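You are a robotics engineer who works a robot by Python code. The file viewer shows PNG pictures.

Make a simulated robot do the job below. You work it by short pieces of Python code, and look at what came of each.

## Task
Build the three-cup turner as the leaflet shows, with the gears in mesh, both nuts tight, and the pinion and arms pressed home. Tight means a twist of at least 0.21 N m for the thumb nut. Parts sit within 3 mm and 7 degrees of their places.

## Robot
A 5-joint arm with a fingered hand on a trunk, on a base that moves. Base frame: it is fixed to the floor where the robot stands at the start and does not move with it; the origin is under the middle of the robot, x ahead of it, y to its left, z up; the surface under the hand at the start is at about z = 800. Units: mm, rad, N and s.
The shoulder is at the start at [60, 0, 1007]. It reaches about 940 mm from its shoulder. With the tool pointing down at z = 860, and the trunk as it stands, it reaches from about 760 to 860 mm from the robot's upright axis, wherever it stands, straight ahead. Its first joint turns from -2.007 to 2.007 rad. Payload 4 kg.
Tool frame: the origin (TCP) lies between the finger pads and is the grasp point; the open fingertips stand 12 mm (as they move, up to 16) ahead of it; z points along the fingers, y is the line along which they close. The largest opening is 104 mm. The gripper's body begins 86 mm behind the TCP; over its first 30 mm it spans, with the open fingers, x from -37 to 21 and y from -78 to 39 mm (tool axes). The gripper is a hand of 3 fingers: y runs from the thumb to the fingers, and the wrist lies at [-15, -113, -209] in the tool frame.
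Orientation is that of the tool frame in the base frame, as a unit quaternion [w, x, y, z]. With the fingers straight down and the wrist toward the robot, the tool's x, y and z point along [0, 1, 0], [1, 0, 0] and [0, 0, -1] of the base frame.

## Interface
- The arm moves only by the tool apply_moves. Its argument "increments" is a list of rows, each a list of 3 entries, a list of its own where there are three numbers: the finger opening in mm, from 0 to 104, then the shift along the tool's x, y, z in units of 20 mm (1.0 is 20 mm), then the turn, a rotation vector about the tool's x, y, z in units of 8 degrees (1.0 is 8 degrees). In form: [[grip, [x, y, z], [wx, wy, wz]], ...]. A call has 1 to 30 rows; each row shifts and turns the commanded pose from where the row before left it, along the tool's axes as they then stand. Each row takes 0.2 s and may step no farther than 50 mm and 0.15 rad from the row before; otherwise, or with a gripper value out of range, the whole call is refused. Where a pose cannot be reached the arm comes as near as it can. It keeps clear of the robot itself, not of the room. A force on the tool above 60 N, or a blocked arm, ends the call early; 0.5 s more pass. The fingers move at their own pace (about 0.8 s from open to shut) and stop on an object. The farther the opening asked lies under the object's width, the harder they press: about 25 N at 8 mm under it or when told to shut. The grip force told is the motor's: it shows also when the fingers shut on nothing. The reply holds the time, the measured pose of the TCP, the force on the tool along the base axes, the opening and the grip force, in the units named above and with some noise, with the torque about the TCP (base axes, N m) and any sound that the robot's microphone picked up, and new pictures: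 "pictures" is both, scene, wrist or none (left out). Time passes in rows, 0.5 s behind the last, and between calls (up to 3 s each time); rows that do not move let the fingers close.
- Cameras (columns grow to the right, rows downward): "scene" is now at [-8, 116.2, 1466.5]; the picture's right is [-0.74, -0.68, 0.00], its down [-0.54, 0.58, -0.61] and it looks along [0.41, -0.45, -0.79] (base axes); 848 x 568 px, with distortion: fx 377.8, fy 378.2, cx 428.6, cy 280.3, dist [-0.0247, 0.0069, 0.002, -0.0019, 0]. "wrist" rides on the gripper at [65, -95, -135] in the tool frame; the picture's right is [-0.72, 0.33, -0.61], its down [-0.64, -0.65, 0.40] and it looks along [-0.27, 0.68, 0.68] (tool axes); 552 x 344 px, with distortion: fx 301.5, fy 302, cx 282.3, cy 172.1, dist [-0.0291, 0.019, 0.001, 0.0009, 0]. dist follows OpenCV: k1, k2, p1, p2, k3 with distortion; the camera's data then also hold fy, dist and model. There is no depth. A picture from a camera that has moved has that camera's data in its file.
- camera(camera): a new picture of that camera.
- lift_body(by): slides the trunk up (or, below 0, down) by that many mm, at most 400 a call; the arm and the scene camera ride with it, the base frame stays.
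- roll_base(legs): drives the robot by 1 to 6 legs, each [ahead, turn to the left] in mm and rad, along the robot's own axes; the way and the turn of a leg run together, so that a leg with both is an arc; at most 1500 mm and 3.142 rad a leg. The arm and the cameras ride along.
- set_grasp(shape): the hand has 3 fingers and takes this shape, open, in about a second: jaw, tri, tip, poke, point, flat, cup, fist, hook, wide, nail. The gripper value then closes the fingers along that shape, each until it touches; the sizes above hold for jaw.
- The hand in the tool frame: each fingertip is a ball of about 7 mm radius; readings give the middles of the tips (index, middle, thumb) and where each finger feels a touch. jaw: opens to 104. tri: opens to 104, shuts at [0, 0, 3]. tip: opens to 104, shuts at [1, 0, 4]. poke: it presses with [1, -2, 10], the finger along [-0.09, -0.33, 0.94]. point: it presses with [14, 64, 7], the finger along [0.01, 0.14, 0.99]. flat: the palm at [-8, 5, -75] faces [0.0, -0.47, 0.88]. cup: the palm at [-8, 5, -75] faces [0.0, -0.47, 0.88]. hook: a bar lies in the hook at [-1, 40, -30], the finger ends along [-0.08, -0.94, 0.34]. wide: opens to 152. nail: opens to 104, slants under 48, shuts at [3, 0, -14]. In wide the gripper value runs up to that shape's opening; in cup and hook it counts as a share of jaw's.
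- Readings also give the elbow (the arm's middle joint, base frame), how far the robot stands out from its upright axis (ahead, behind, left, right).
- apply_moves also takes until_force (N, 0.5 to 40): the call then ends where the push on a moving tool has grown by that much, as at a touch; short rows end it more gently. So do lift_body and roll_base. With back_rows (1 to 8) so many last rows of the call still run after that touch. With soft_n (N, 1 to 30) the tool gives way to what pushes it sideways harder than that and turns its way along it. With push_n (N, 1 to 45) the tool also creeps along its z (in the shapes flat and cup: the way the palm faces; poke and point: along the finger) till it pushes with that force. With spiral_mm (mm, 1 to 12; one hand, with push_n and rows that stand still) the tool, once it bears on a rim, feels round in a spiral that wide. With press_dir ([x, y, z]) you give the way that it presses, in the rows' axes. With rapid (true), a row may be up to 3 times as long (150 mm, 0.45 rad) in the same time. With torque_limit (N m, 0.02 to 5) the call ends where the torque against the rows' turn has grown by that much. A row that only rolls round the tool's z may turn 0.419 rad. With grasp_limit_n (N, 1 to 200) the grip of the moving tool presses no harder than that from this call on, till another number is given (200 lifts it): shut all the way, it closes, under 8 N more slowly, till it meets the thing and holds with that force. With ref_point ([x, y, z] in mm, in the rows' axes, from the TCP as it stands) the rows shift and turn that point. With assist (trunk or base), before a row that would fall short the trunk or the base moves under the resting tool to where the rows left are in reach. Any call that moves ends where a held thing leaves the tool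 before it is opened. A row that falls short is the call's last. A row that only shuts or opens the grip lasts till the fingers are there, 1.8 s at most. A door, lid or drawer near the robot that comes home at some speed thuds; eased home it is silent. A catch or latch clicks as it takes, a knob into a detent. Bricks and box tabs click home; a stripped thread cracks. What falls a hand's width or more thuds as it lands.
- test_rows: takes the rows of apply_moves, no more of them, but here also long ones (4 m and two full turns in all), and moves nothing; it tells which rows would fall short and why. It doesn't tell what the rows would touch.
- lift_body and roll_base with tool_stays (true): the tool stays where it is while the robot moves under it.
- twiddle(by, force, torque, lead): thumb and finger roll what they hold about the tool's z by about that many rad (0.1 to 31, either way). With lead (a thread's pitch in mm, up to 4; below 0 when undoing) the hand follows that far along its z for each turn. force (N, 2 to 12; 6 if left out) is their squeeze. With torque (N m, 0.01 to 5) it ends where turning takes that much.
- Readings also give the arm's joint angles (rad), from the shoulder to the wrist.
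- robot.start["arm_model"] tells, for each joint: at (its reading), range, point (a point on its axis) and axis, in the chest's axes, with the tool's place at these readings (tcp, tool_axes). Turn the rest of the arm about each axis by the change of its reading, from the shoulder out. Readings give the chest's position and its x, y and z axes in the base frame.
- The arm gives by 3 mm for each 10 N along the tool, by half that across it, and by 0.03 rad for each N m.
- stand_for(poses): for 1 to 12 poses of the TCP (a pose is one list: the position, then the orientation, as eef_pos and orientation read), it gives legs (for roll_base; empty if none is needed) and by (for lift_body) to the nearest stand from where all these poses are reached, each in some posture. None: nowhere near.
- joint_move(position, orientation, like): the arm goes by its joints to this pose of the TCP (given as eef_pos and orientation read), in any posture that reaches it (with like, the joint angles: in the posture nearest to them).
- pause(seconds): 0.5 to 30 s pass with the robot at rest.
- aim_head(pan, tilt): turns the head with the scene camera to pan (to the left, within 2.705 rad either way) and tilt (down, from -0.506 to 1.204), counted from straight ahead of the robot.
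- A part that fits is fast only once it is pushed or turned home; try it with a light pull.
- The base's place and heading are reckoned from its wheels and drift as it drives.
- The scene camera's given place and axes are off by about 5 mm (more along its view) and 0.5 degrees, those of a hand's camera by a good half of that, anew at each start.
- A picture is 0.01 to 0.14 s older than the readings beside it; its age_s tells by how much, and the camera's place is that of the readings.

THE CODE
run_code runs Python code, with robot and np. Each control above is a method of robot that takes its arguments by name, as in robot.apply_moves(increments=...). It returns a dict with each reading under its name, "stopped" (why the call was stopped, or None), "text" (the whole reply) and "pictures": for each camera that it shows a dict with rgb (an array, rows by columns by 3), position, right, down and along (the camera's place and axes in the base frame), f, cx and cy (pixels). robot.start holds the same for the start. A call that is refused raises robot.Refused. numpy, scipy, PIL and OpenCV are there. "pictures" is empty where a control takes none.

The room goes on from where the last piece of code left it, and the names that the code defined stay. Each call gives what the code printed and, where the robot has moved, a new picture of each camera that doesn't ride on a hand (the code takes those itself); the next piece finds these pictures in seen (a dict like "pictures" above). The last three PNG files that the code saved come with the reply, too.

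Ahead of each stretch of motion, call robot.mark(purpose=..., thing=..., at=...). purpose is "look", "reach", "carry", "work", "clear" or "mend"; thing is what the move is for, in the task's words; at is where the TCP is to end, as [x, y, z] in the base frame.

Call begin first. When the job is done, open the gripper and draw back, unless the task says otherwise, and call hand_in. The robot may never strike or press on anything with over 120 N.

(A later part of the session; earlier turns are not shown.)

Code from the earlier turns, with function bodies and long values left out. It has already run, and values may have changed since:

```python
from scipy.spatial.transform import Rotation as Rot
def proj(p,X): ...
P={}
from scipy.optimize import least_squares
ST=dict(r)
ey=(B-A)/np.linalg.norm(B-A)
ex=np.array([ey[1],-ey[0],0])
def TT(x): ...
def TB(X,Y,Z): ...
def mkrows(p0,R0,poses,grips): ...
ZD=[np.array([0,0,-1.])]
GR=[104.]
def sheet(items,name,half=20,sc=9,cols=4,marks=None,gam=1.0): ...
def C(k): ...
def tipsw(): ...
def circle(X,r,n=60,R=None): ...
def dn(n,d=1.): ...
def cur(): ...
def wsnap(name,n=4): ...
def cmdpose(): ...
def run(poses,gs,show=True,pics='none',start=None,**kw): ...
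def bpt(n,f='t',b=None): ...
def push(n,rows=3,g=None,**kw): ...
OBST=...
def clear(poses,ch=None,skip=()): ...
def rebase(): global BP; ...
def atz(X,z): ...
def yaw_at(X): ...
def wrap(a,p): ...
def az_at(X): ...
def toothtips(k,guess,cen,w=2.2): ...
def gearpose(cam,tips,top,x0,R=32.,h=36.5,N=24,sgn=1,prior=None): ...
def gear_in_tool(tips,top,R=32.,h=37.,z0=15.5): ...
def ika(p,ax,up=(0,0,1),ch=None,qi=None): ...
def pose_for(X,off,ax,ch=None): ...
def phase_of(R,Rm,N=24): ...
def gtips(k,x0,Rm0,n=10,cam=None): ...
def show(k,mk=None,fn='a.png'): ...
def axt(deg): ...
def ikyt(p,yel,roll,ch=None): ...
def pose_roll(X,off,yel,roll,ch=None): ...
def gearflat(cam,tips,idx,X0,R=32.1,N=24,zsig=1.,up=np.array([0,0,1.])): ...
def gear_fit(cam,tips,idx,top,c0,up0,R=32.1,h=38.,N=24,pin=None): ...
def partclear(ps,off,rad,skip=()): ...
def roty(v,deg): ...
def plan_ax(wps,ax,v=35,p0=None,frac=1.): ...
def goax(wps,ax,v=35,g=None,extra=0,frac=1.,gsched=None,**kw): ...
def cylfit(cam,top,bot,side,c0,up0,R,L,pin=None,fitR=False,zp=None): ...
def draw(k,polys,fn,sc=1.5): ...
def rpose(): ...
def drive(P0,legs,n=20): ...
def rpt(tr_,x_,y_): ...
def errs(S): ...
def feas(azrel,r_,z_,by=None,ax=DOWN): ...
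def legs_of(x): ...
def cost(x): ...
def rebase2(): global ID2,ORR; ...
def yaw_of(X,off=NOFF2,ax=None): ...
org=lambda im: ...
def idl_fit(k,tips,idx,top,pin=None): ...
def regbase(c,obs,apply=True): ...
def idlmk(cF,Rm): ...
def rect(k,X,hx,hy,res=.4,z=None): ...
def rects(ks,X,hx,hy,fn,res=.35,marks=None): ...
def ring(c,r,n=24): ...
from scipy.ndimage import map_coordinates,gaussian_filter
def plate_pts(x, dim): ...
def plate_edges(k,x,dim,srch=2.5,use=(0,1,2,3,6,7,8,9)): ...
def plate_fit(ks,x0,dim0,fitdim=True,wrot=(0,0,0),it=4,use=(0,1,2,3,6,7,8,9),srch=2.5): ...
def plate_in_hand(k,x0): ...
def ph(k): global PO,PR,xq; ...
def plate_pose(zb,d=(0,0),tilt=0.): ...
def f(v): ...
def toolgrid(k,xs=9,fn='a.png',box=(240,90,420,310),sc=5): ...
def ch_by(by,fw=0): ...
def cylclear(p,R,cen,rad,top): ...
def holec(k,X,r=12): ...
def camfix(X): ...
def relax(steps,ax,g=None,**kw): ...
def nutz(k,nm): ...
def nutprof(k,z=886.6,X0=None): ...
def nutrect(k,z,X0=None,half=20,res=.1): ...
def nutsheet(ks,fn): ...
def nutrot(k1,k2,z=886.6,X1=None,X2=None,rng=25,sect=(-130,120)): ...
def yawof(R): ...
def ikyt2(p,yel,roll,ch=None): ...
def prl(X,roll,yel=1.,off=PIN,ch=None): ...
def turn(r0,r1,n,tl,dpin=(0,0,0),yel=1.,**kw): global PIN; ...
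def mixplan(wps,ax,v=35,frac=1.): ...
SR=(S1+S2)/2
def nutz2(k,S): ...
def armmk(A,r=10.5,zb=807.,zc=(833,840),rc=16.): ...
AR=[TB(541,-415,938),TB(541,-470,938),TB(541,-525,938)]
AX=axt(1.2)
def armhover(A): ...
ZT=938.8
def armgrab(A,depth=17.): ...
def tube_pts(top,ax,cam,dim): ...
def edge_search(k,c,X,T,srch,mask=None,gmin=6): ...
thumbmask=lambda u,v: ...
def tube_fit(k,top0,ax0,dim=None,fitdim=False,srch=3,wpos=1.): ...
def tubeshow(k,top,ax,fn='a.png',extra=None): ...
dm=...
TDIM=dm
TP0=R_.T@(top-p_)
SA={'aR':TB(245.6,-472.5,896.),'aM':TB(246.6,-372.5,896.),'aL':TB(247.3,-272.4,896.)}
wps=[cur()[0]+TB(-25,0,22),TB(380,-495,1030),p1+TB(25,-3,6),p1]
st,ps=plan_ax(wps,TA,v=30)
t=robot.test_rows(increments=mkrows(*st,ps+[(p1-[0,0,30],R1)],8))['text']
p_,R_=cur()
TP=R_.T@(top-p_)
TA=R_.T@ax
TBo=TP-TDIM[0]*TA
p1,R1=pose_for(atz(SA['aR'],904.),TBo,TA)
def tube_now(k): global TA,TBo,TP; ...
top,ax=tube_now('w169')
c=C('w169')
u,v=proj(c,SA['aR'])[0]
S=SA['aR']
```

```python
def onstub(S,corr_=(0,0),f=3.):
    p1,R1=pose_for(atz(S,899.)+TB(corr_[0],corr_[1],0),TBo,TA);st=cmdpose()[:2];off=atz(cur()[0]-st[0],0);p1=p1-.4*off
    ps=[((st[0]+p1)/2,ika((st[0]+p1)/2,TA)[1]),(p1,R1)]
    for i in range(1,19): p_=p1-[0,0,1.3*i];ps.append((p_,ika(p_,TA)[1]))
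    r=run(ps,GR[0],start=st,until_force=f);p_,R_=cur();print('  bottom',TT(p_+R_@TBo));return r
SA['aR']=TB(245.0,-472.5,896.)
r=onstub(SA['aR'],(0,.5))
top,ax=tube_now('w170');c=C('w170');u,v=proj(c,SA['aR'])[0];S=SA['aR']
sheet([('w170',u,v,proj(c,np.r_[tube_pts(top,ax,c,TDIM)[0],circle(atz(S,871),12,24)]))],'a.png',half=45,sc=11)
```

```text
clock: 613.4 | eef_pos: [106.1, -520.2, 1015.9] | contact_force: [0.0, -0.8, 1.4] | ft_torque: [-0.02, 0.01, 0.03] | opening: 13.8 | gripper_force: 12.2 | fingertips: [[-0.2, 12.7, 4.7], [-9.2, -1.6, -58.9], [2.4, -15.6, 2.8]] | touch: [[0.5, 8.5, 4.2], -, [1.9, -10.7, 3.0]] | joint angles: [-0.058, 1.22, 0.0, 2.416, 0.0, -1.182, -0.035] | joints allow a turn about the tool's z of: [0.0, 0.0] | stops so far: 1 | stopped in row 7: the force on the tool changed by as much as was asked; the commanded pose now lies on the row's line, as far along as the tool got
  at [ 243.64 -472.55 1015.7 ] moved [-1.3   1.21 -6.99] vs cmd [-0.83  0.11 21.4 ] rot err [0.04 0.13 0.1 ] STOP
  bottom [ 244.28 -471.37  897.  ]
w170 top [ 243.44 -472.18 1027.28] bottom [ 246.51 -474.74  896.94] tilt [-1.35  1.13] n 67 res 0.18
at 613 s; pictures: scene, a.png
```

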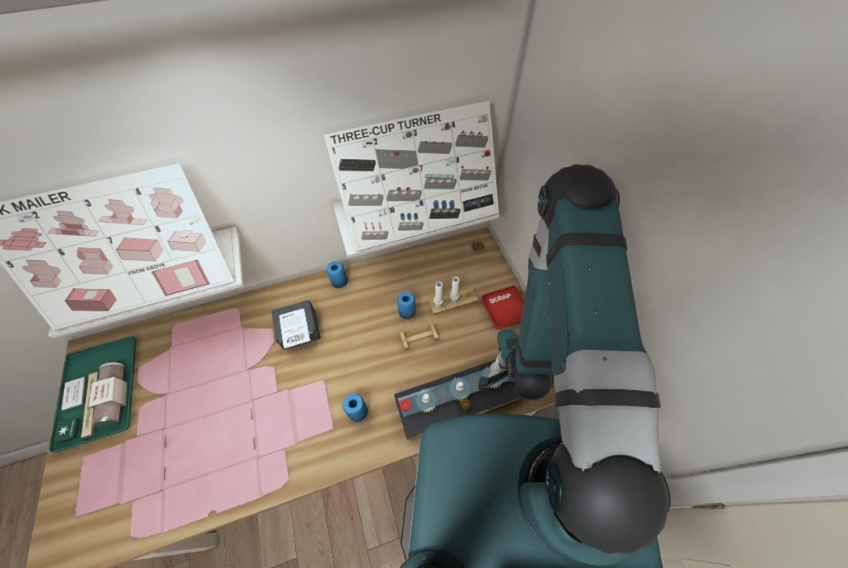

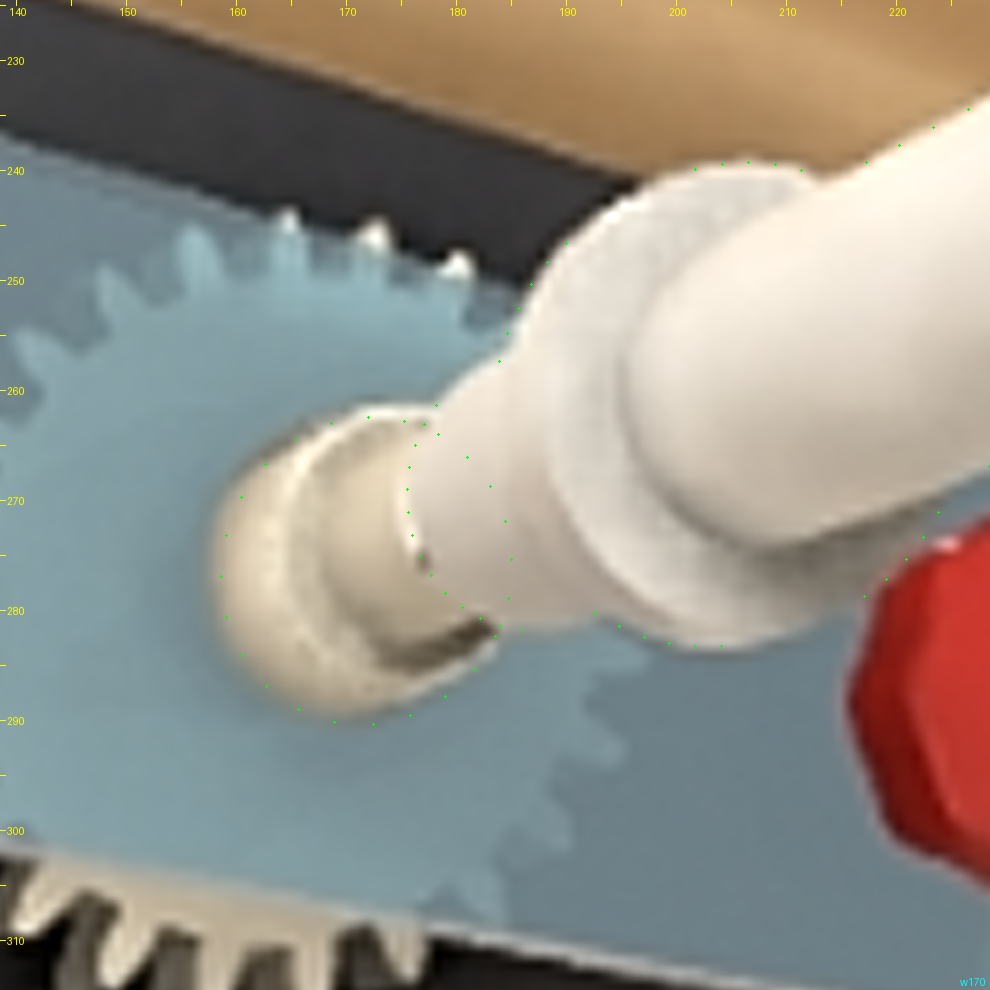

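```python
def stubfit(k,pts,S0):
    c=C(k)
    def f(x):
        e=[]
        for (z,r_),ps in pts:
            uv=proj(c,circle(TB(x[0],x[1],z),r_+(x[2] if r_<8 else 0),360))
            for q in ps:
                i=min(np.linalg.norm(uv-q,axis=1).argmin(),358);t=uv[i+1]-uv[i];t/=np.linalg.norm(t);e.append((q-uv[i])@[-t[1],t[0]])
        return np.r_[e,x[2]]
    o=least_squares(f,np.r_[TT(S0)[:2],0.]);print('stub',o.x.round(2),o.fun.round(1));return TB(o.x[0],o.x[1],896.)
S=stubfit('w170',[((877,7.3),np.array([(167.7,273),(169,279.5),(172,283.8),(176,285.6),(168.7,267.5)])),((895.3,7.),np.array([(174.6,269),(175.3,273),(176.5,276.5)])),((876.5,10.6),np.array([(175,261.3),(170,262.2),(183.3,283.5)]))],SA['aR'])
bot=top-TDIM[0]*ax;d=atz(S-bot,0);print(TT(d))
r=relax([[0,0,2.],d*.5+[0,0,.5],d*.5],cur()[1].T@[0,0,1.])
top,ax=tube_now('w171');c=C('w171');u,v=proj(c,S)[0]
sheet([('w171',u,v,proj(c,np.r_[tube_pts(top,ax,c,TDIM)[0],circle(atz(S,877),7.3,16),circle(atz(S,876.5),10.6,24)]))],'b.png',half=40,sc=12)
```

```text
stub [ 245.87 -473.14    1.26] [-1.3 -1.2  0.2  1.4  0.1  0.7  0.4  0.8  0.7  1.1  0.2  1.3]
[-0.63  1.6   0.  ]
clock: 614.3 | eef_pos: [106.0, -520.3, 1016.9] | contact_force: [-0.4, -0.9, -0.2] | ft_torque: [-0.04, 0.0, 0.05] | opening: 14.6 | gripper_force: 11.8 | fingertips: [[-0.2, 12.7, 4.7], [-9.2, -1.6, -58.9], [1.1, -15.6, 3.6]] | touch: [[0.8, 9.0, 4.1], -, [1.2, -11.0, 2.6]] | joint angles: [-0.061, 1.215, 0.0, 2.423, 0.0, -1.183, -0.031] | joints allow a turn about the tool's z of: [0.0, 0.0] | stops so far: 1
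  at [ 243.55 -471.4  1017.48] moved [-0.09  1.16  1.78] vs cmd [-0.24 -0.45 -0.61] rot err [0.04 0.08 0.15] 
w171 top [ 243.65 -471.61 1030.8 ] bottom [ 244.46 -473.51  900.42] tilt [-0.35  0.83] n 67 res 0.18
at 614 s; pictures: scene, b.png
```

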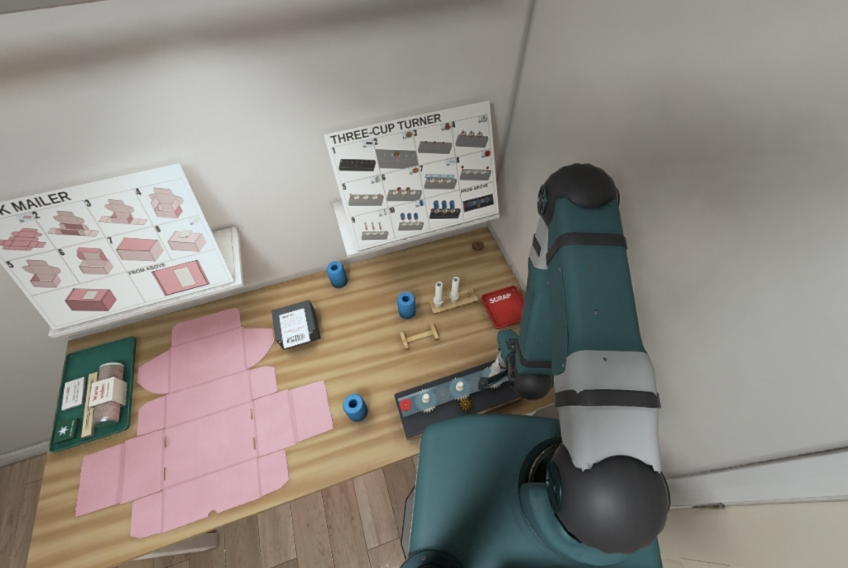

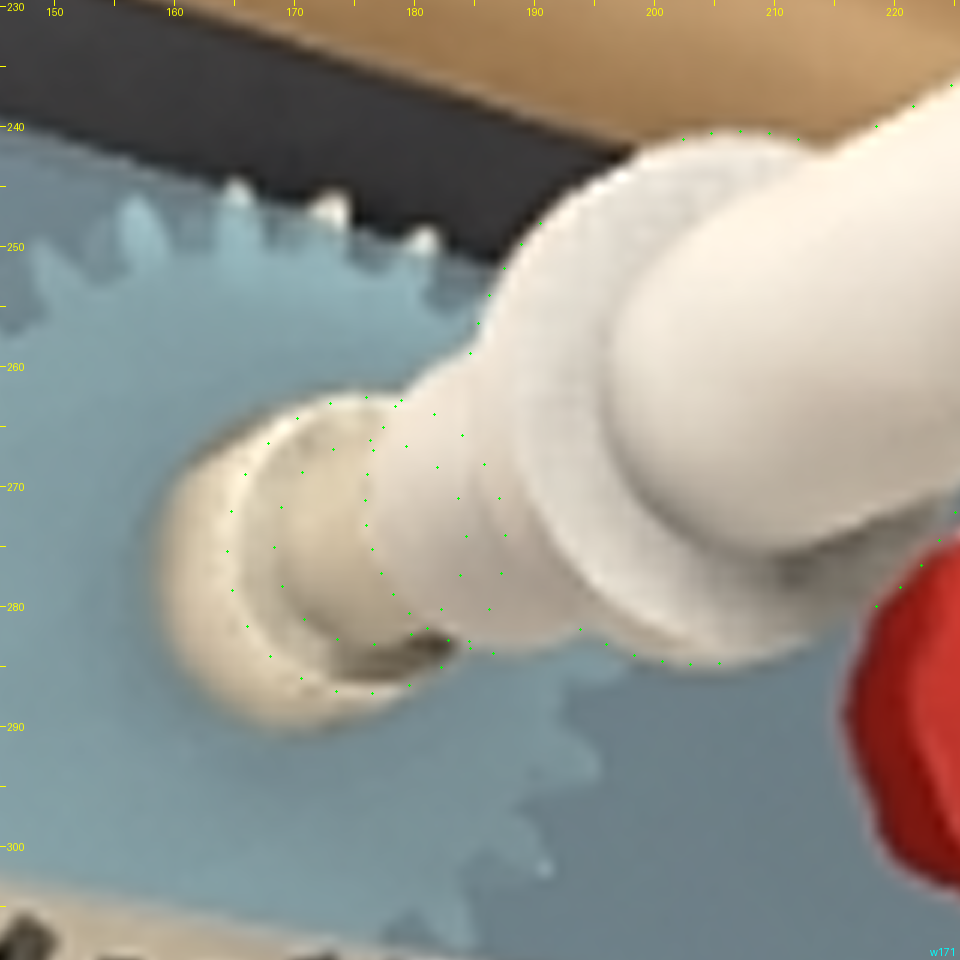

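```python
def tube_now(k,zfix=None,snap_=True):
    global TP,TA,TBo
    if snap_: wsnap(k)
    p_,R_=P[k]['tcp'],P[k]['Rt'];top,ax,_=tube_fit(k,p_+R_@TP,R_@TA,srch=3,wpos=30);TP=R_.T@(top-p_);TA=R_.T@ax;TBo=TP-TDIM[0]*TA;return top,ax
for k in ['w169','w170','w171']:
    TP=np.array([.9,.5,-11.9]);top,ax=tube_now(k,snap_=False);print('   in hand',TP,TA,'tcp z',P[k]['tcp'][2])
c=C('w171');X=atz(S,897.);print('px per mm X',proj(c,X+ex)-proj(c,X),'Y',proj(c,X+ey)-proj(c,X),'z',proj(c,X+[0,0,1])-proj(c,X))
mk=np.r_[circle(top-TDIM[0]*ax,10.3,40),circle(atz(S,877),7.4,16),circle(atz(S,876.5),10.6,24),circle(atz(S,895.3),7.3,16)]
c0=C('w170');TP_,TA_=TP,TA
sheet([('w171',180,273,proj(c,mk)),('w170',180,273,proj(c0,np.r_[circle(atz(S,877),7.4,16),circle(atz(S,876.5),10.6,24),circle(atz(S,895.3),7.3,16)])),('w171',45,245,proj(c,np.r_[circle(SA['aM'],7.3,16),circle(atz(SA['aM'],876.5),10.6,24)]))],'a.png',half=24,sc=13,cols=3,gam=2)
```

```text
w169 top [ 245.43 -472.92 1034.65] bottom [ 245.04 -470.6   904.27] tilt [ 0.17 -1.02] n 69 res 0.21 
   in hand [  0.87   0.54 -11.95] [-0.02  0.04 -1.  ] tcp z 1022.6992141254702
w170 top [ 243.35 -472.03 1027.64] bottom [ 246.04 -474.29  897.29] tilt [-1.18  0.99] n 57 res 0.19 
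   in hand [  0.14   0.06 -11.95] [-0.01  0.02 -1.  ] tcp z 1015.7043327026472
w171 top [ 243.88 -471.8  1030.54] bottom [ 244.5  -473.65  900.16] tilt [-0.27  0.81] n 64 res 0.21 
   in hand [ -0.54   0.99 -13.02] [-0.01  0.03 -1.  ] tcp z 1017.4843597048806
px per mm X [[ 0.27 -1.18]] Y [[-1.1  -0.28]] z [[ 0.51 -0.24]]
at 614 s; pictures: a.png
```

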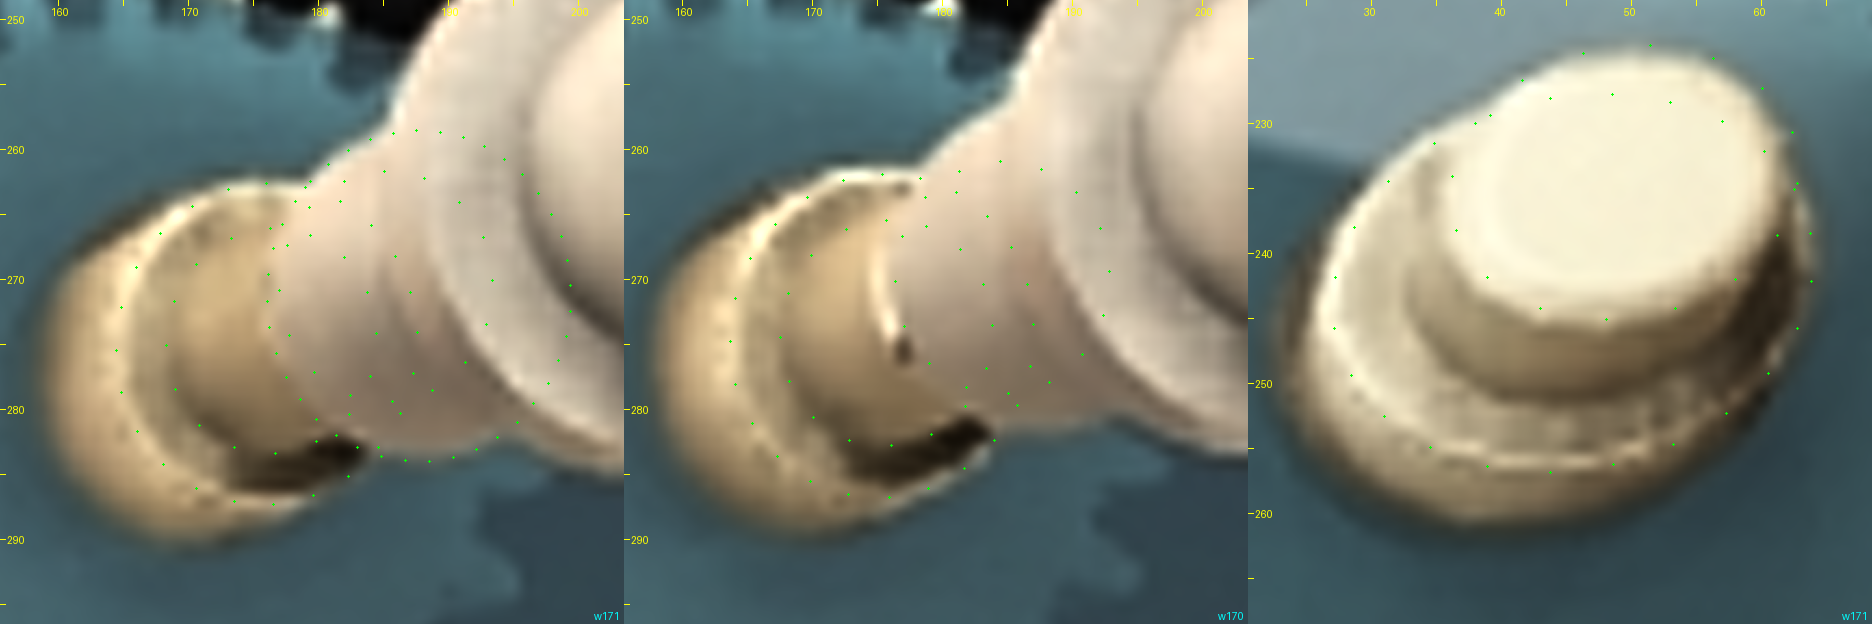

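```python
upv=lambda:cmdpose()[1].T@[0,0,1.]
r=relax([TB(.9,.9,-.5),[0,0,-.8]]+dn(17,1.3),upv(),until_force=3)
top,ax=tube_now('w172');c=C('w172');u,v=proj(c,S)[0]
sheet([('w172',u,v,proj(c,np.r_[tube_pts(top,ax,c,TDIM)[0],circle(atz(S,876.5),10.6,24)]))],'b.png',half=40,sc=12,gam=1.5)
```

```text
clock: 615.8 | eef_pos: [106.0, -517.9, 1016.8] | contact_force: [0.0, -0.1, 1.8] | ft_torque: [0.01, 0.04, -0.02] | opening: 14.8 | gripper_force: 11.6 | fingertips: [[-0.2, 12.7, 4.7], [-9.2, -1.6, -58.9], [0.2, -15.4, 3.3]] | touch: [[0.1, 9.1, 4.2], -, [0.1, -10.9, 3.2]] | joint angles: [-0.066, 1.222, 0.0, 2.417, 0.0, -1.185, -0.035] | joints allow a turn about the tool's z of: [0.0, 0.0] | stops so far: 1 | stopped in row 5: the force on the tool changed by as much as was asked; the commanded pose now lies on the row's line, as far along as the tool got
  at [ 243.59 -469.43 1015.83] moved [ 0.04  1.97 -1.66] vs cmd [-1.25  0.71 21.19] rot err [ 0.02 -0.   -0.09] STOP
w172 top [ 243.13 -469.21 1027.89] bottom [ 243.97 -474.21  897.59] tilt [-0.37  2.2 ] n 70 res 0.15
at 616 s; pictures: scene, b.png
```

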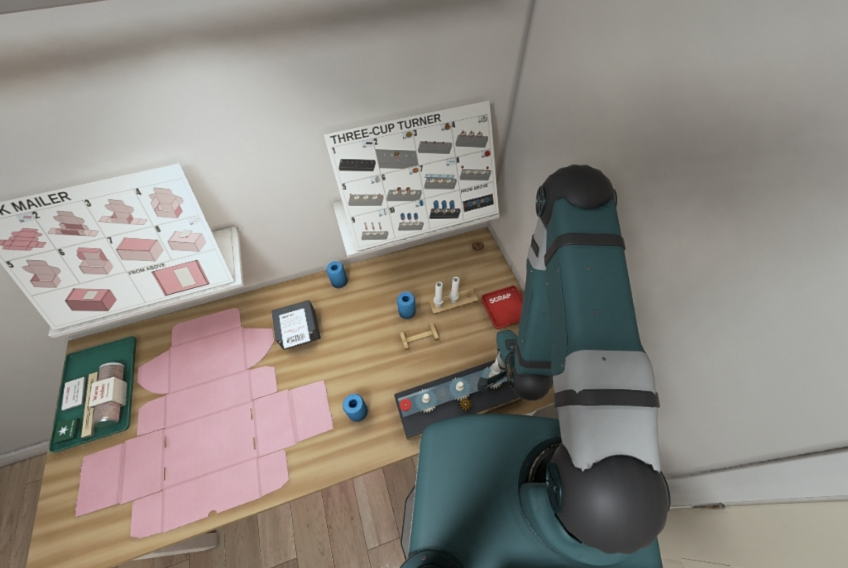

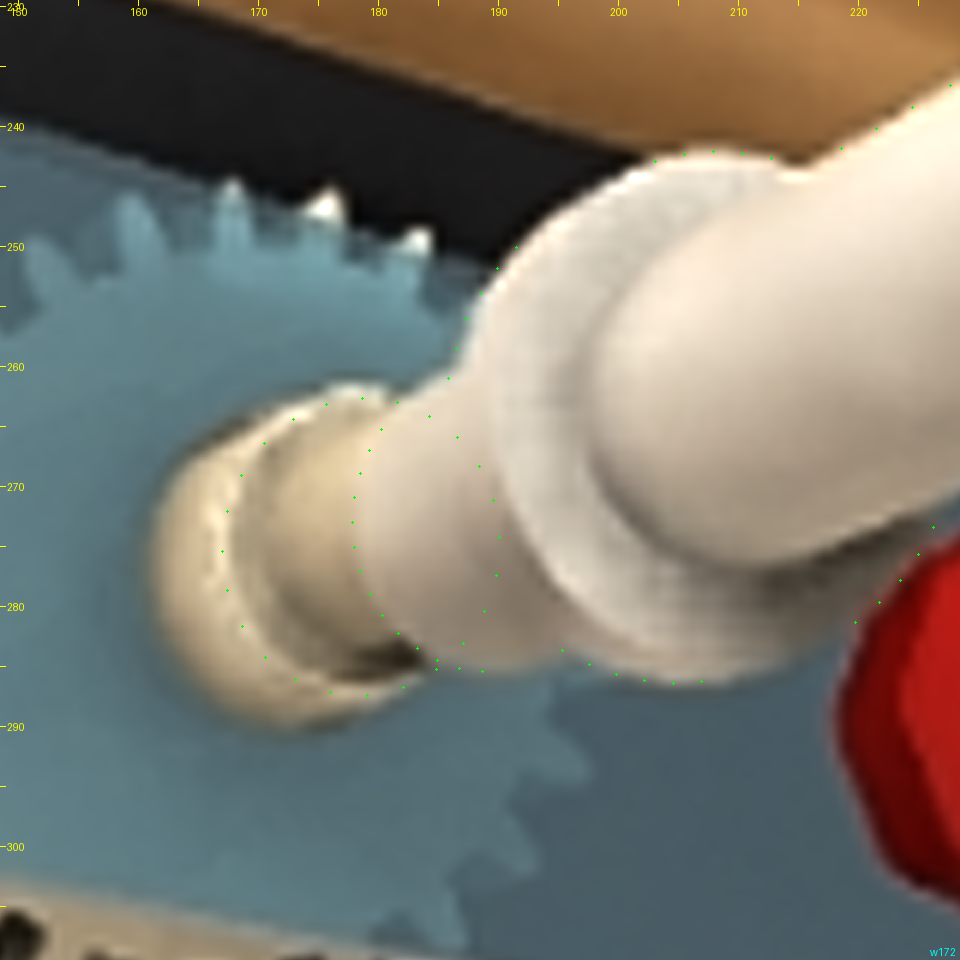

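```python
S=TB(246.2,-472.7,896.)
r=relax([[0,0,3.],TB(1.2,.8,0),TB(1.2,.7,0)],upv(),grasp_limit_n=6)
def tv(k,fn):
    global top,ax
    top,ax=tube_now(k);c=C(k);u,v=proj(c,S)[0]
    sheet([(k,u,v,proj(c,np.r_[circle(top-TDIM[0]*ax,10.3,30),circle(atz(S,876.5),10.6,24)]))],fn,half=32,sc=13,gam=1.6);print('offset',TT(top-TDIM[0]*ax-S).round(1),'tips x',np.array(ST['fingertips'])[[0,2],0])
tv('w173','a.png')
```

```text
clock: 617.0 | eef_pos: [108.8, -517.8, 1018.1] | contact_force: [0.0, 0.2, -0.1] | ft_torque: [-0.01, -0.03, 0.03] | opening: 14.3 | gripper_force: 6.2 | fingertips: [[0.4, 14.4, 4.3], [-9.2, -1.6, -58.9], [0.0, -17.3, 3.0]] | touch: [[0.1, 9.5, 4.1], -, [0.6, -10.5, 3.2]] | joint angles: [-0.072, 1.21, 0.0, 2.423, 0.0, -1.178, -0.03] | joints allow a turn about the tool's z of: [0.0, 0.0] | stops so far: 1
  at [ 245.27 -468.31 1018.27] moved [1.68 1.11 2.44] vs cmd [-1.87  0.36 -0.97] rot err [-0.01  0.11  0.27] 
w173 top [ 244.8  -468.32 1030.49] bottom [ 246.93 -472.54  900.18] tilt [-0.94  1.86] n 63 res 0.31 
offset [0.7 0.2 4.2] tips x [0.4 0. ]
at 617 s; pictures: scene, a.png
```

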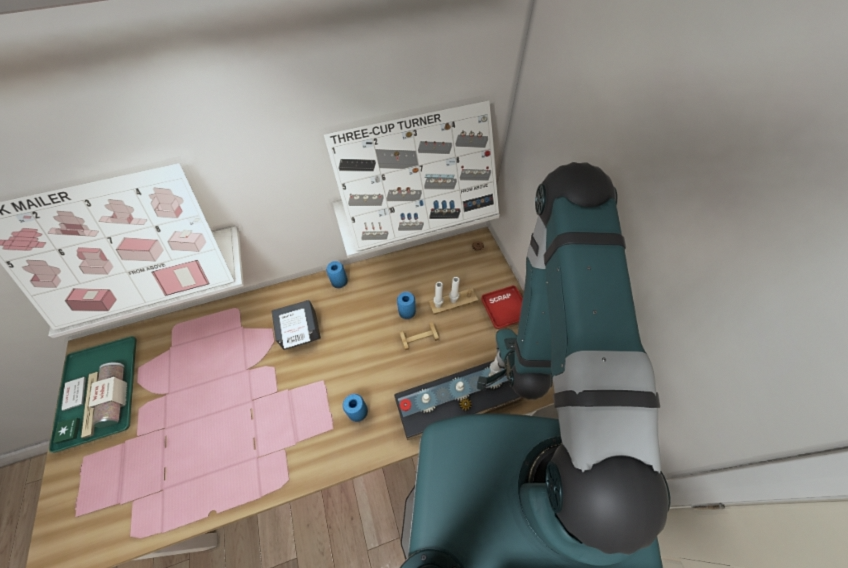

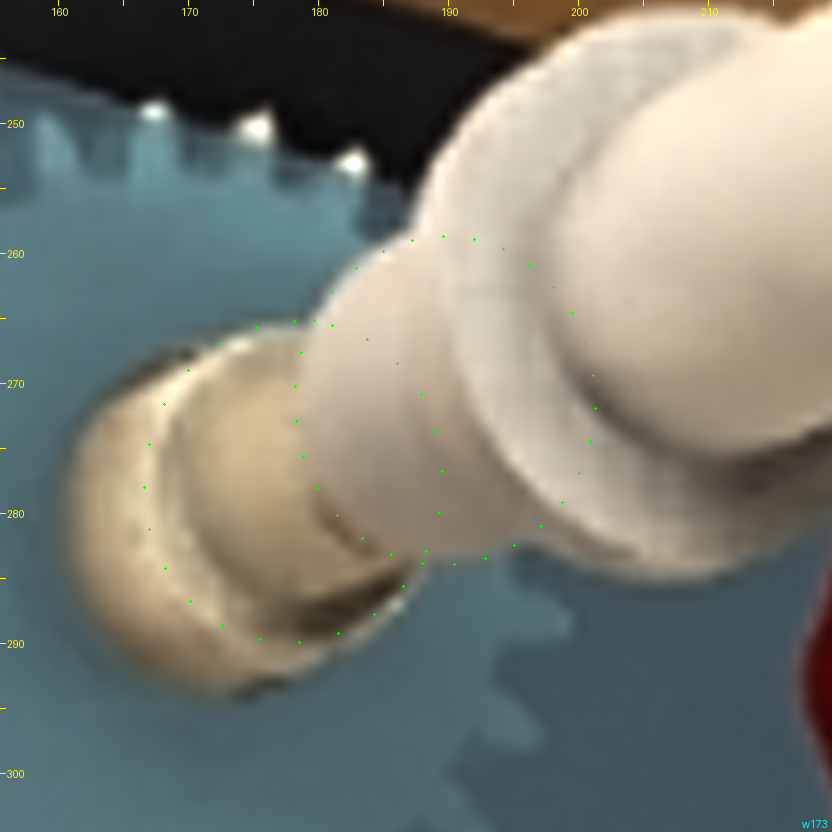

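```python
r=relax([TB(-1.7,.9,0),[0,0,0]]+dn(17,1.3),upv(),until_force=2.5)
tv('w174','b.png')
```

```text
clock: 621.5 | eef_pos: [109.9, -515.2, 999.5] | contact_force: [-0.2, -0.3, 1.8] | ft_torque: [-0.02, -0.02, -0.02] | opening: 14.3 | gripper_force: 5.9 | fingertips: [[0.4, 14.4, 4.3], [-9.2, -1.6, -58.9], [0.0, -17.3, 3.0]] | touch: [[0.3, 9.4, 3.9], -, [0.6, -11.2, 3.5]] | joint angles: [-0.075, 1.278, 0.0, 2.374, 0.0, -1.197, -0.028] | joints allow a turn about the tool's z of: [0.0, 0.0] | stops so far: 1 | stopped in row 19: the force on the tool changed by as much as was asked; the commanded pose now lies on the row's line, as far along as the tool got
  at [ 244.56 -467.07  998.76] moved [ -0.71   1.25 -19.51] vs cmd [-0.95  0.73  1.71] rot err [-0.02  0.2   0.21] STOP
w174 top [ 244.05 -467.   1010.89] bottom [ 244.91 -471.31  880.56] tilt [-0.38  1.89] n 67 res 0.3 
offset [ -1.3   1.4 -15.4] tips x [0.4 0. ]
at 621 s; pictures: scene, b.png
```

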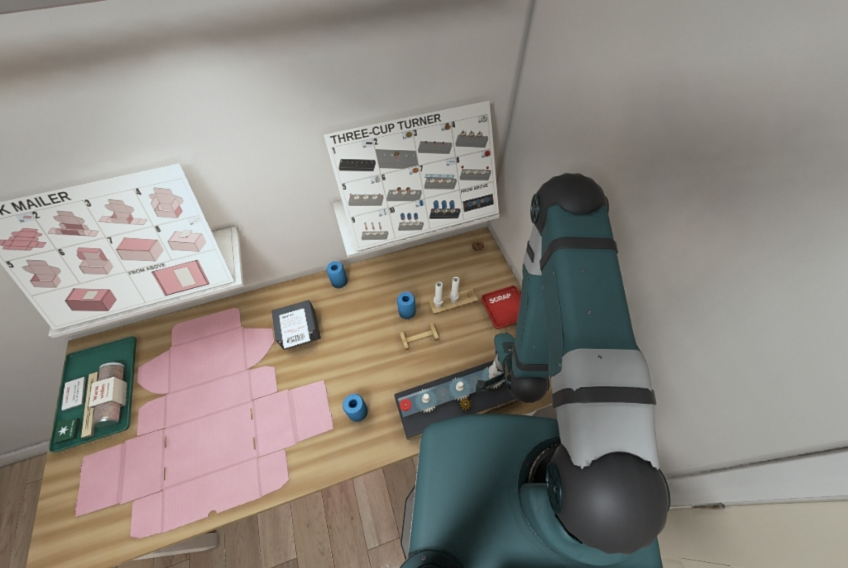

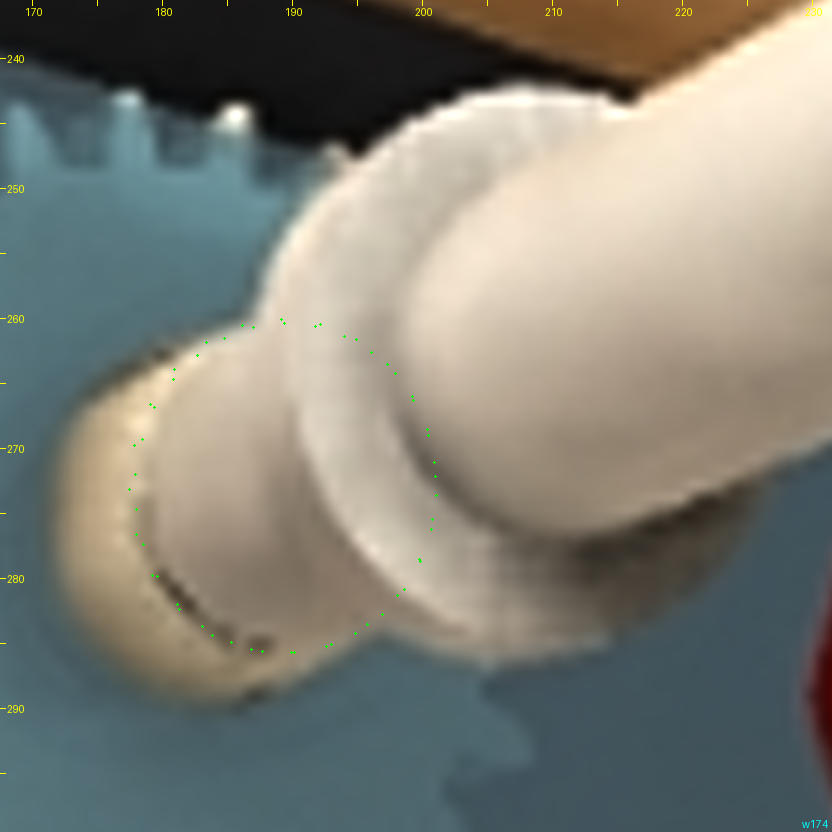

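```python
robot.mark(purpose='work',thing='arm',at=[float(x) for x in cur()[0]+TB(1,-4.5,-3)])
r=relax([TB(.5,-2.3,0),TB(.5,-2.3,0)],upv(),grasp_limit_n=18)
dn_=lambda:[float(x) for x in cur()[1].T@[0,0,-1.]]
r=push(12,rows=6,press_dir=dn_());print(r['text'][-300:])
tv('w175','a.png')
```

```text
clock: 622.2 | eef_pos: [107.2, -521.9, 999.5] | contact_force: [0.8, 0.4, 0.4] | ft_torque: [0.02, 0.03, 0.01] | opening: 14.3 | gripper_force: 17.8 | fingertips: [[1.9, 12.9, 4.1], [-9.3, -2.2, -58.4], [0.8, -16.3, 2.0]] | touch: [[1.2, 8.6, 3.7], -, [1.1, -10.9, 2.6]] | joint angles: [-0.059, 1.272, 0.0, 2.37, 0.0, -1.189, -0.033] | joints allow a turn about the tool's z of: [0.0, 0.0] | stops so far: 1
  at [ 245.07 -472.27  999.22] moved [ 0.51 -5.2   0.46] vs cmd [-0.62  0.26  0.07] rot err [0.07 0.07 0.04] 
clock: 623.6 | eef_pos: [108.0, -523.1, 997.0] | contact_force: [0.1, 0.4, 11.6] | mean force: [0.16, 0.6, 8.19] | ft_torque: [0.1, 0.07, -0.02] | opening: 14.3 | gripper_force: 17.9 | fingertips: [[1.9, 12.9, 4.1], [-9.3, -2.2, -58.4], [-0.5, -15.3, 2.5]] | touch: [[1.6, 8.8, 3.0], -, [-0.3, -10.9, 3.2]] | joint angles: [-0.058, 1.283, 0.0, 2.361, 0.0, -1.19, -0.035] | joints allow a turn about the tool's z of: [0.0, 0.0] | heard: snap | stops so far: 1
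  at [ 245.84 -473.5   996.84] moved [ 0.77 -1.24 -2.38]
wn, up): [-982.0, 8.0]
robot x, y, heading: [-203.4, -304.9, -0.706]
stands out: [465.0, 286.0, 326.0, 326.0]
chest position: [-201.3, -300.8, 1469.7]
chest axes: [[0.7604, -0.6494, 0.0005], [0.6494, 0.7604, -0.0001], [-0.0003, 0.0004, 1.0]]
head pan, tilt: [0.099, 0.998]
heard: snap
stops so far: 1
w175 top [ 245.72 -474.27 1009.93] bottom [ 246.24 -473.3   879.53] tilt [-0.23 -0.43] n 63 res 0.26 
offset [  0.   -0.6 -16.5] tips x [ 1.9 -0.5]
at 624 s; pictures: scene, a.png
```

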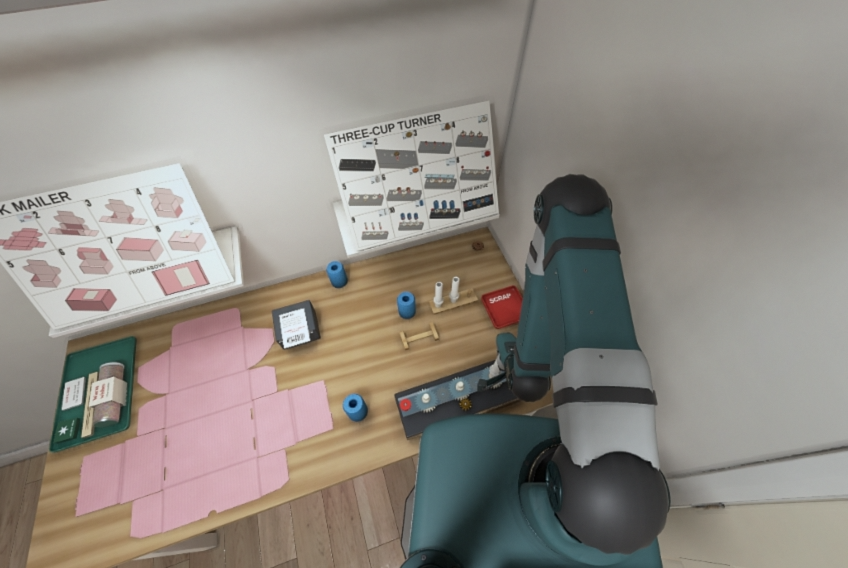

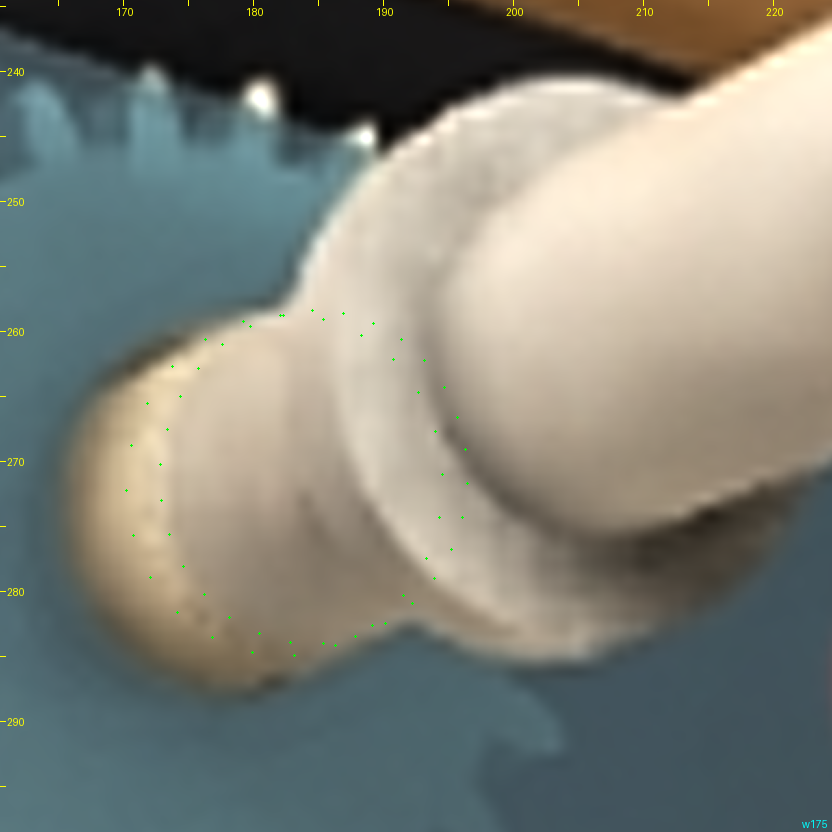

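```python
r=relax([[0,0,2.],[0,0,1.4]],upv(),grasp_limit_n=10);wsnap('w176');z0=cur()[0][2]
r=relax([[0,0,.8]]*4,upv(),until_force=2.5);wsnap('w177');print('lifted',cur()[0][2]-z0)
sheet([('w176',170,272),('w177',170,272)],'b.png',half=45,sc=8,gam=1.3)
```

```text
clock: 624.5 | eef_pos: [107.0, -522.2, 996.8] | contact_force: [-0.5, -1.1, 3.3] | ft_torque: [0.02, 0.02, 0.0] | opening: 14.7 | gripper_force: 10.2 | fingertips: [[1.9, 12.9, 4.1], [-8.2, -1.2, -59.3], [1.3, -16.2, 3.5]] | touch: [[1.6, 9.3, 4.3], -, [1.3, -11.3, 3.1]] | joint angles: [-0.059, 1.279, 0.0, 2.365, 0.0, -1.189, -0.033] | joints allow a turn about the tool's z of: [0.0, 0.0] | stops so far: 1
  at [ 245.88 -472.98  997.74] moved [0.05 0.52 0.91] vs cmd [ 0.94 -0.07  1.2 ] rot err [ 0.02  0.05 -0.04] 
clock: 625.6 | eef_pos: [106.5, -521.0, 1000.3] | contact_force: [0.2, -0.1, 0.3] | ft_torque: [-0.02, -0.01, 0.0] | opening: 13.7 | gripper_force: 9.8 | fingertips: [[0.7, 13.3, 3.7], [-8.2, -1.2, -59.3], [1.3, -16.2, 3.5]] | touch: [[0.9, 9.2, 4.1], -, [1.0, -11.5, 3.4]] | joint angles: [-0.059, 1.269, 0.0, 2.375, 0.0, -1.19, -0.035] | joints allow a turn about the tool's z of: [0.0, 0.0] | stops so far: 1
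  at [ 245.29 -473.26 1000.88] moved [-0.6  -0.28  3.14] vs cmd [ 0.19 -0.54  1.11] rot err [0.02 0.02 0.  ] 
lifted 3.135726027909186
at 626 s; pictures: scene, b.png
```

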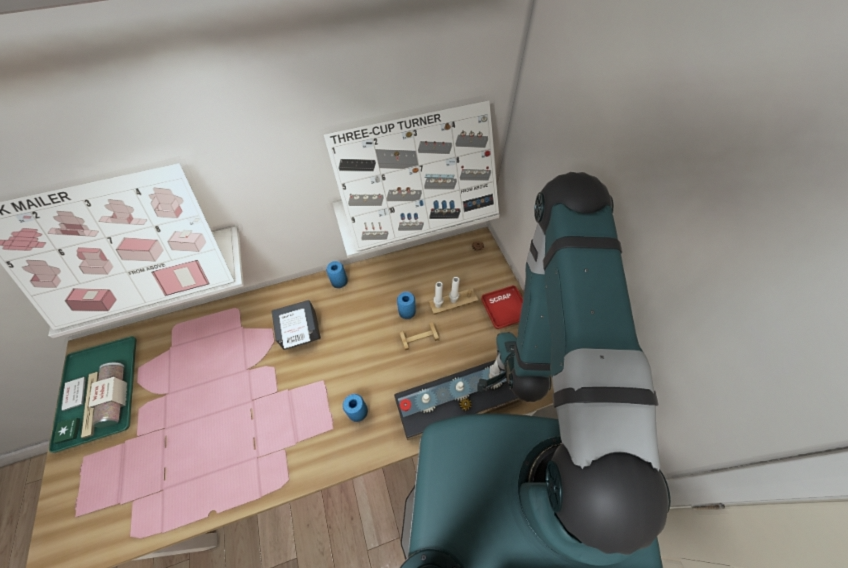

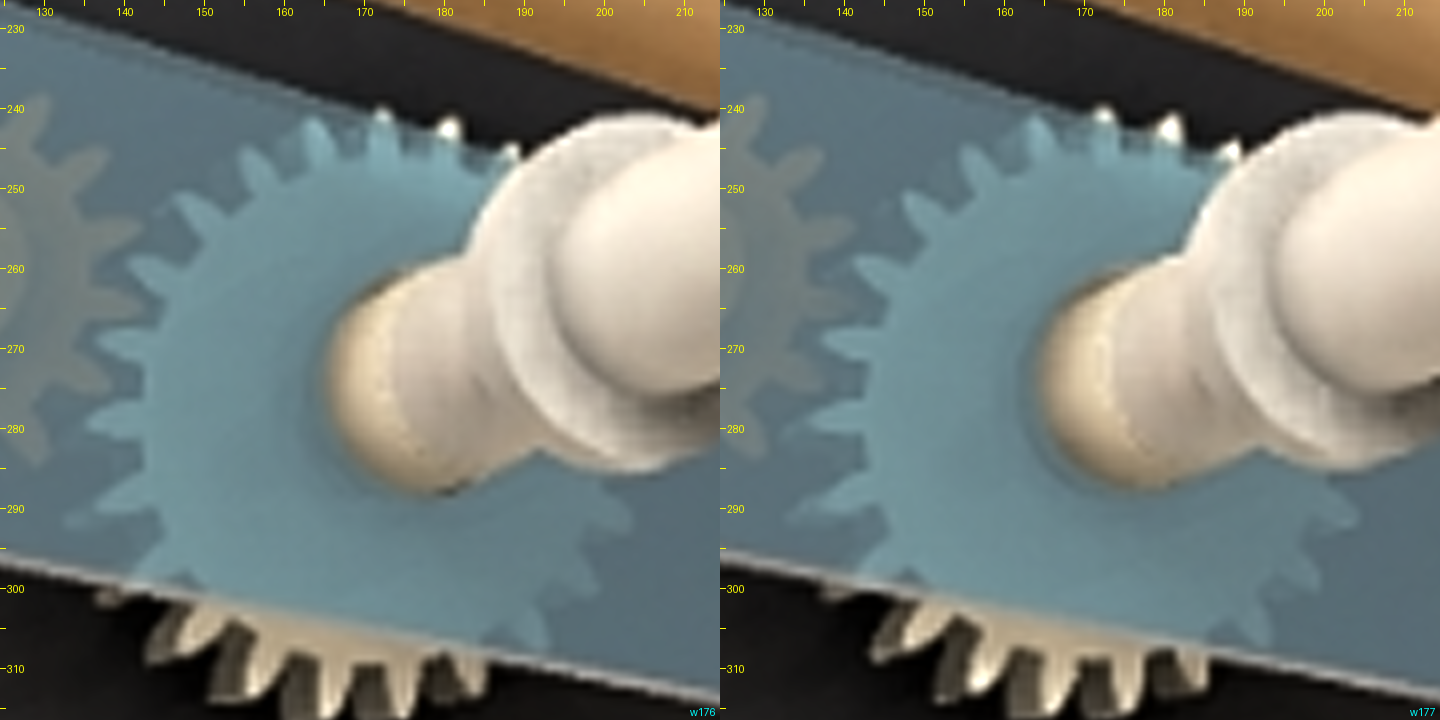

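```python
r=relax(dn(6,.9),upv(),until_force=2)
OBST['tR']=([235,-484,870],[257,-462,1011]);OBST['arms']=([530,-481,800],[552,-404,940])
ph_=armhover(AR[1])
robot.mark(purpose='reach',thing='arm',at=[float(x) for x in atz(ph_,927.)])
p_=cur()[0];st,ps=plan_ax([p_+[0,0,22],p_+TB(45,0,40),ph_+TB(-60,0,30),ph_],AX,v=32,frac=.6);print(len(ps),clear(ps[1:]))
r=run([st]+ps,34,start=st);ZD[0]=ps[-1][1][:,2]
def topc(k,X,r=17):
    u,v=proj(C(k),X)[0];c=C(k);top=X.copy()
    for it in range(4):
        a=np.linspace(0,2*np.pi,24,endpoint=False);cr=np.c_[np.cos(a),np.sin(a),0*a];ob=edge_search(k,c,top+7.9*cr,np.c_[-np.sin(a),np.cos(a),0*a],2.2 if it<2 else 1.2,lambda u,v:(u>240 and v>252));ii=[o[0] for o in ob];U=np.array([o[1] for o in ob]);N=np.array([o[2] for o in ob])
        o=least_squares(lambda x:((proj(c,(top+[x[0],x[1],0]+7.9*cr)[ii])-U)*N).sum(1)/.3,[0,0],loss='soft_l1');top=top+[o.x[0],o.x[1],0]
    return top
wsnap('w178');AR[1]=topc('w178',AR[1]);AR[0]=topc('w178',atz(TB(541.3,-415,0),ZT));print(TT(AR[1]),TT(AR[0]))
c=C('w178');sheet([('w178',215,240,proj(c,np.r_[circle(AR[1],7.9,16),circle(AR[0],7.9,16),tipsw()]))],'a.png',half=75,sc=6)
```

```text
clock: 627.1 | eef_pos: [107.9, -520.9, 998.7] | contact_force: [-0.8, -0.1, 0.9] | ft_torque: [-0.02, 0.02, -0.02] | opening: 13.8 | gripper_force: 10.1 | fingertips: [[0.7, 13.3, 3.7], [-8.2, -1.2, -59.3], [1.3, -16.2, 3.5]] | touch: [[1.1, 8.7, 4.3], -, [1.6, -10.3, 2.5]] | joint angles: [-0.059, 1.278, 0.0, 2.367, 0.0, -1.19, -0.033] | joints allow a turn about the tool's z of: [0.0, 0.0] | stops so far: 1 | stopped in row 5: the force on the tool changed by as much as was asked; the commanded pose now lies on the row's line, as far along as the tool got
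  at [ 245.57 -473.15  997.86] moved [ 0.28  0.11 -3.02] vs cmd [ 0.41 -0.38  3.57] rot err [0.05 0.05 0.18] STOP
13 {'tR': (10, 1, [263.0, -473.0, 1032.0]), 'arms': (13, 0, [540.0, -470.0, 961.0])}
clock: 631.1 | eef_pos: [392.2, -599.8, 959.6] | contact_force: [1.1, 0.4, 0.3] | ft_torque: [0.03, 0.04, 0.0] | opening: 32.0 | gripper_force: 0.0 | fingertips: [[0.5, 24.6, 4.2], [-9.2, -4.5, -47.7], [0.0, -26.3, 3.4]] | joint angles: [-0.239, 1.396, 0.0, 1.424, 0.0, -0.346, -0.002] | joints allow a turn about the tool's z of: [0.0, 0.0] | stops so far: 1
  at [ 540.5  -470.7   959.24] moved [294.93   2.45 -38.61] vs cmd [ 0.29 -0.35 -1.27] rot err [-0.03 -0.09  0.  ] 
[ 541.98 -470.8   938.8 ] [ 542.27 -416.05  938.8 ]
at 631 s; pictures: scene, a.png
```

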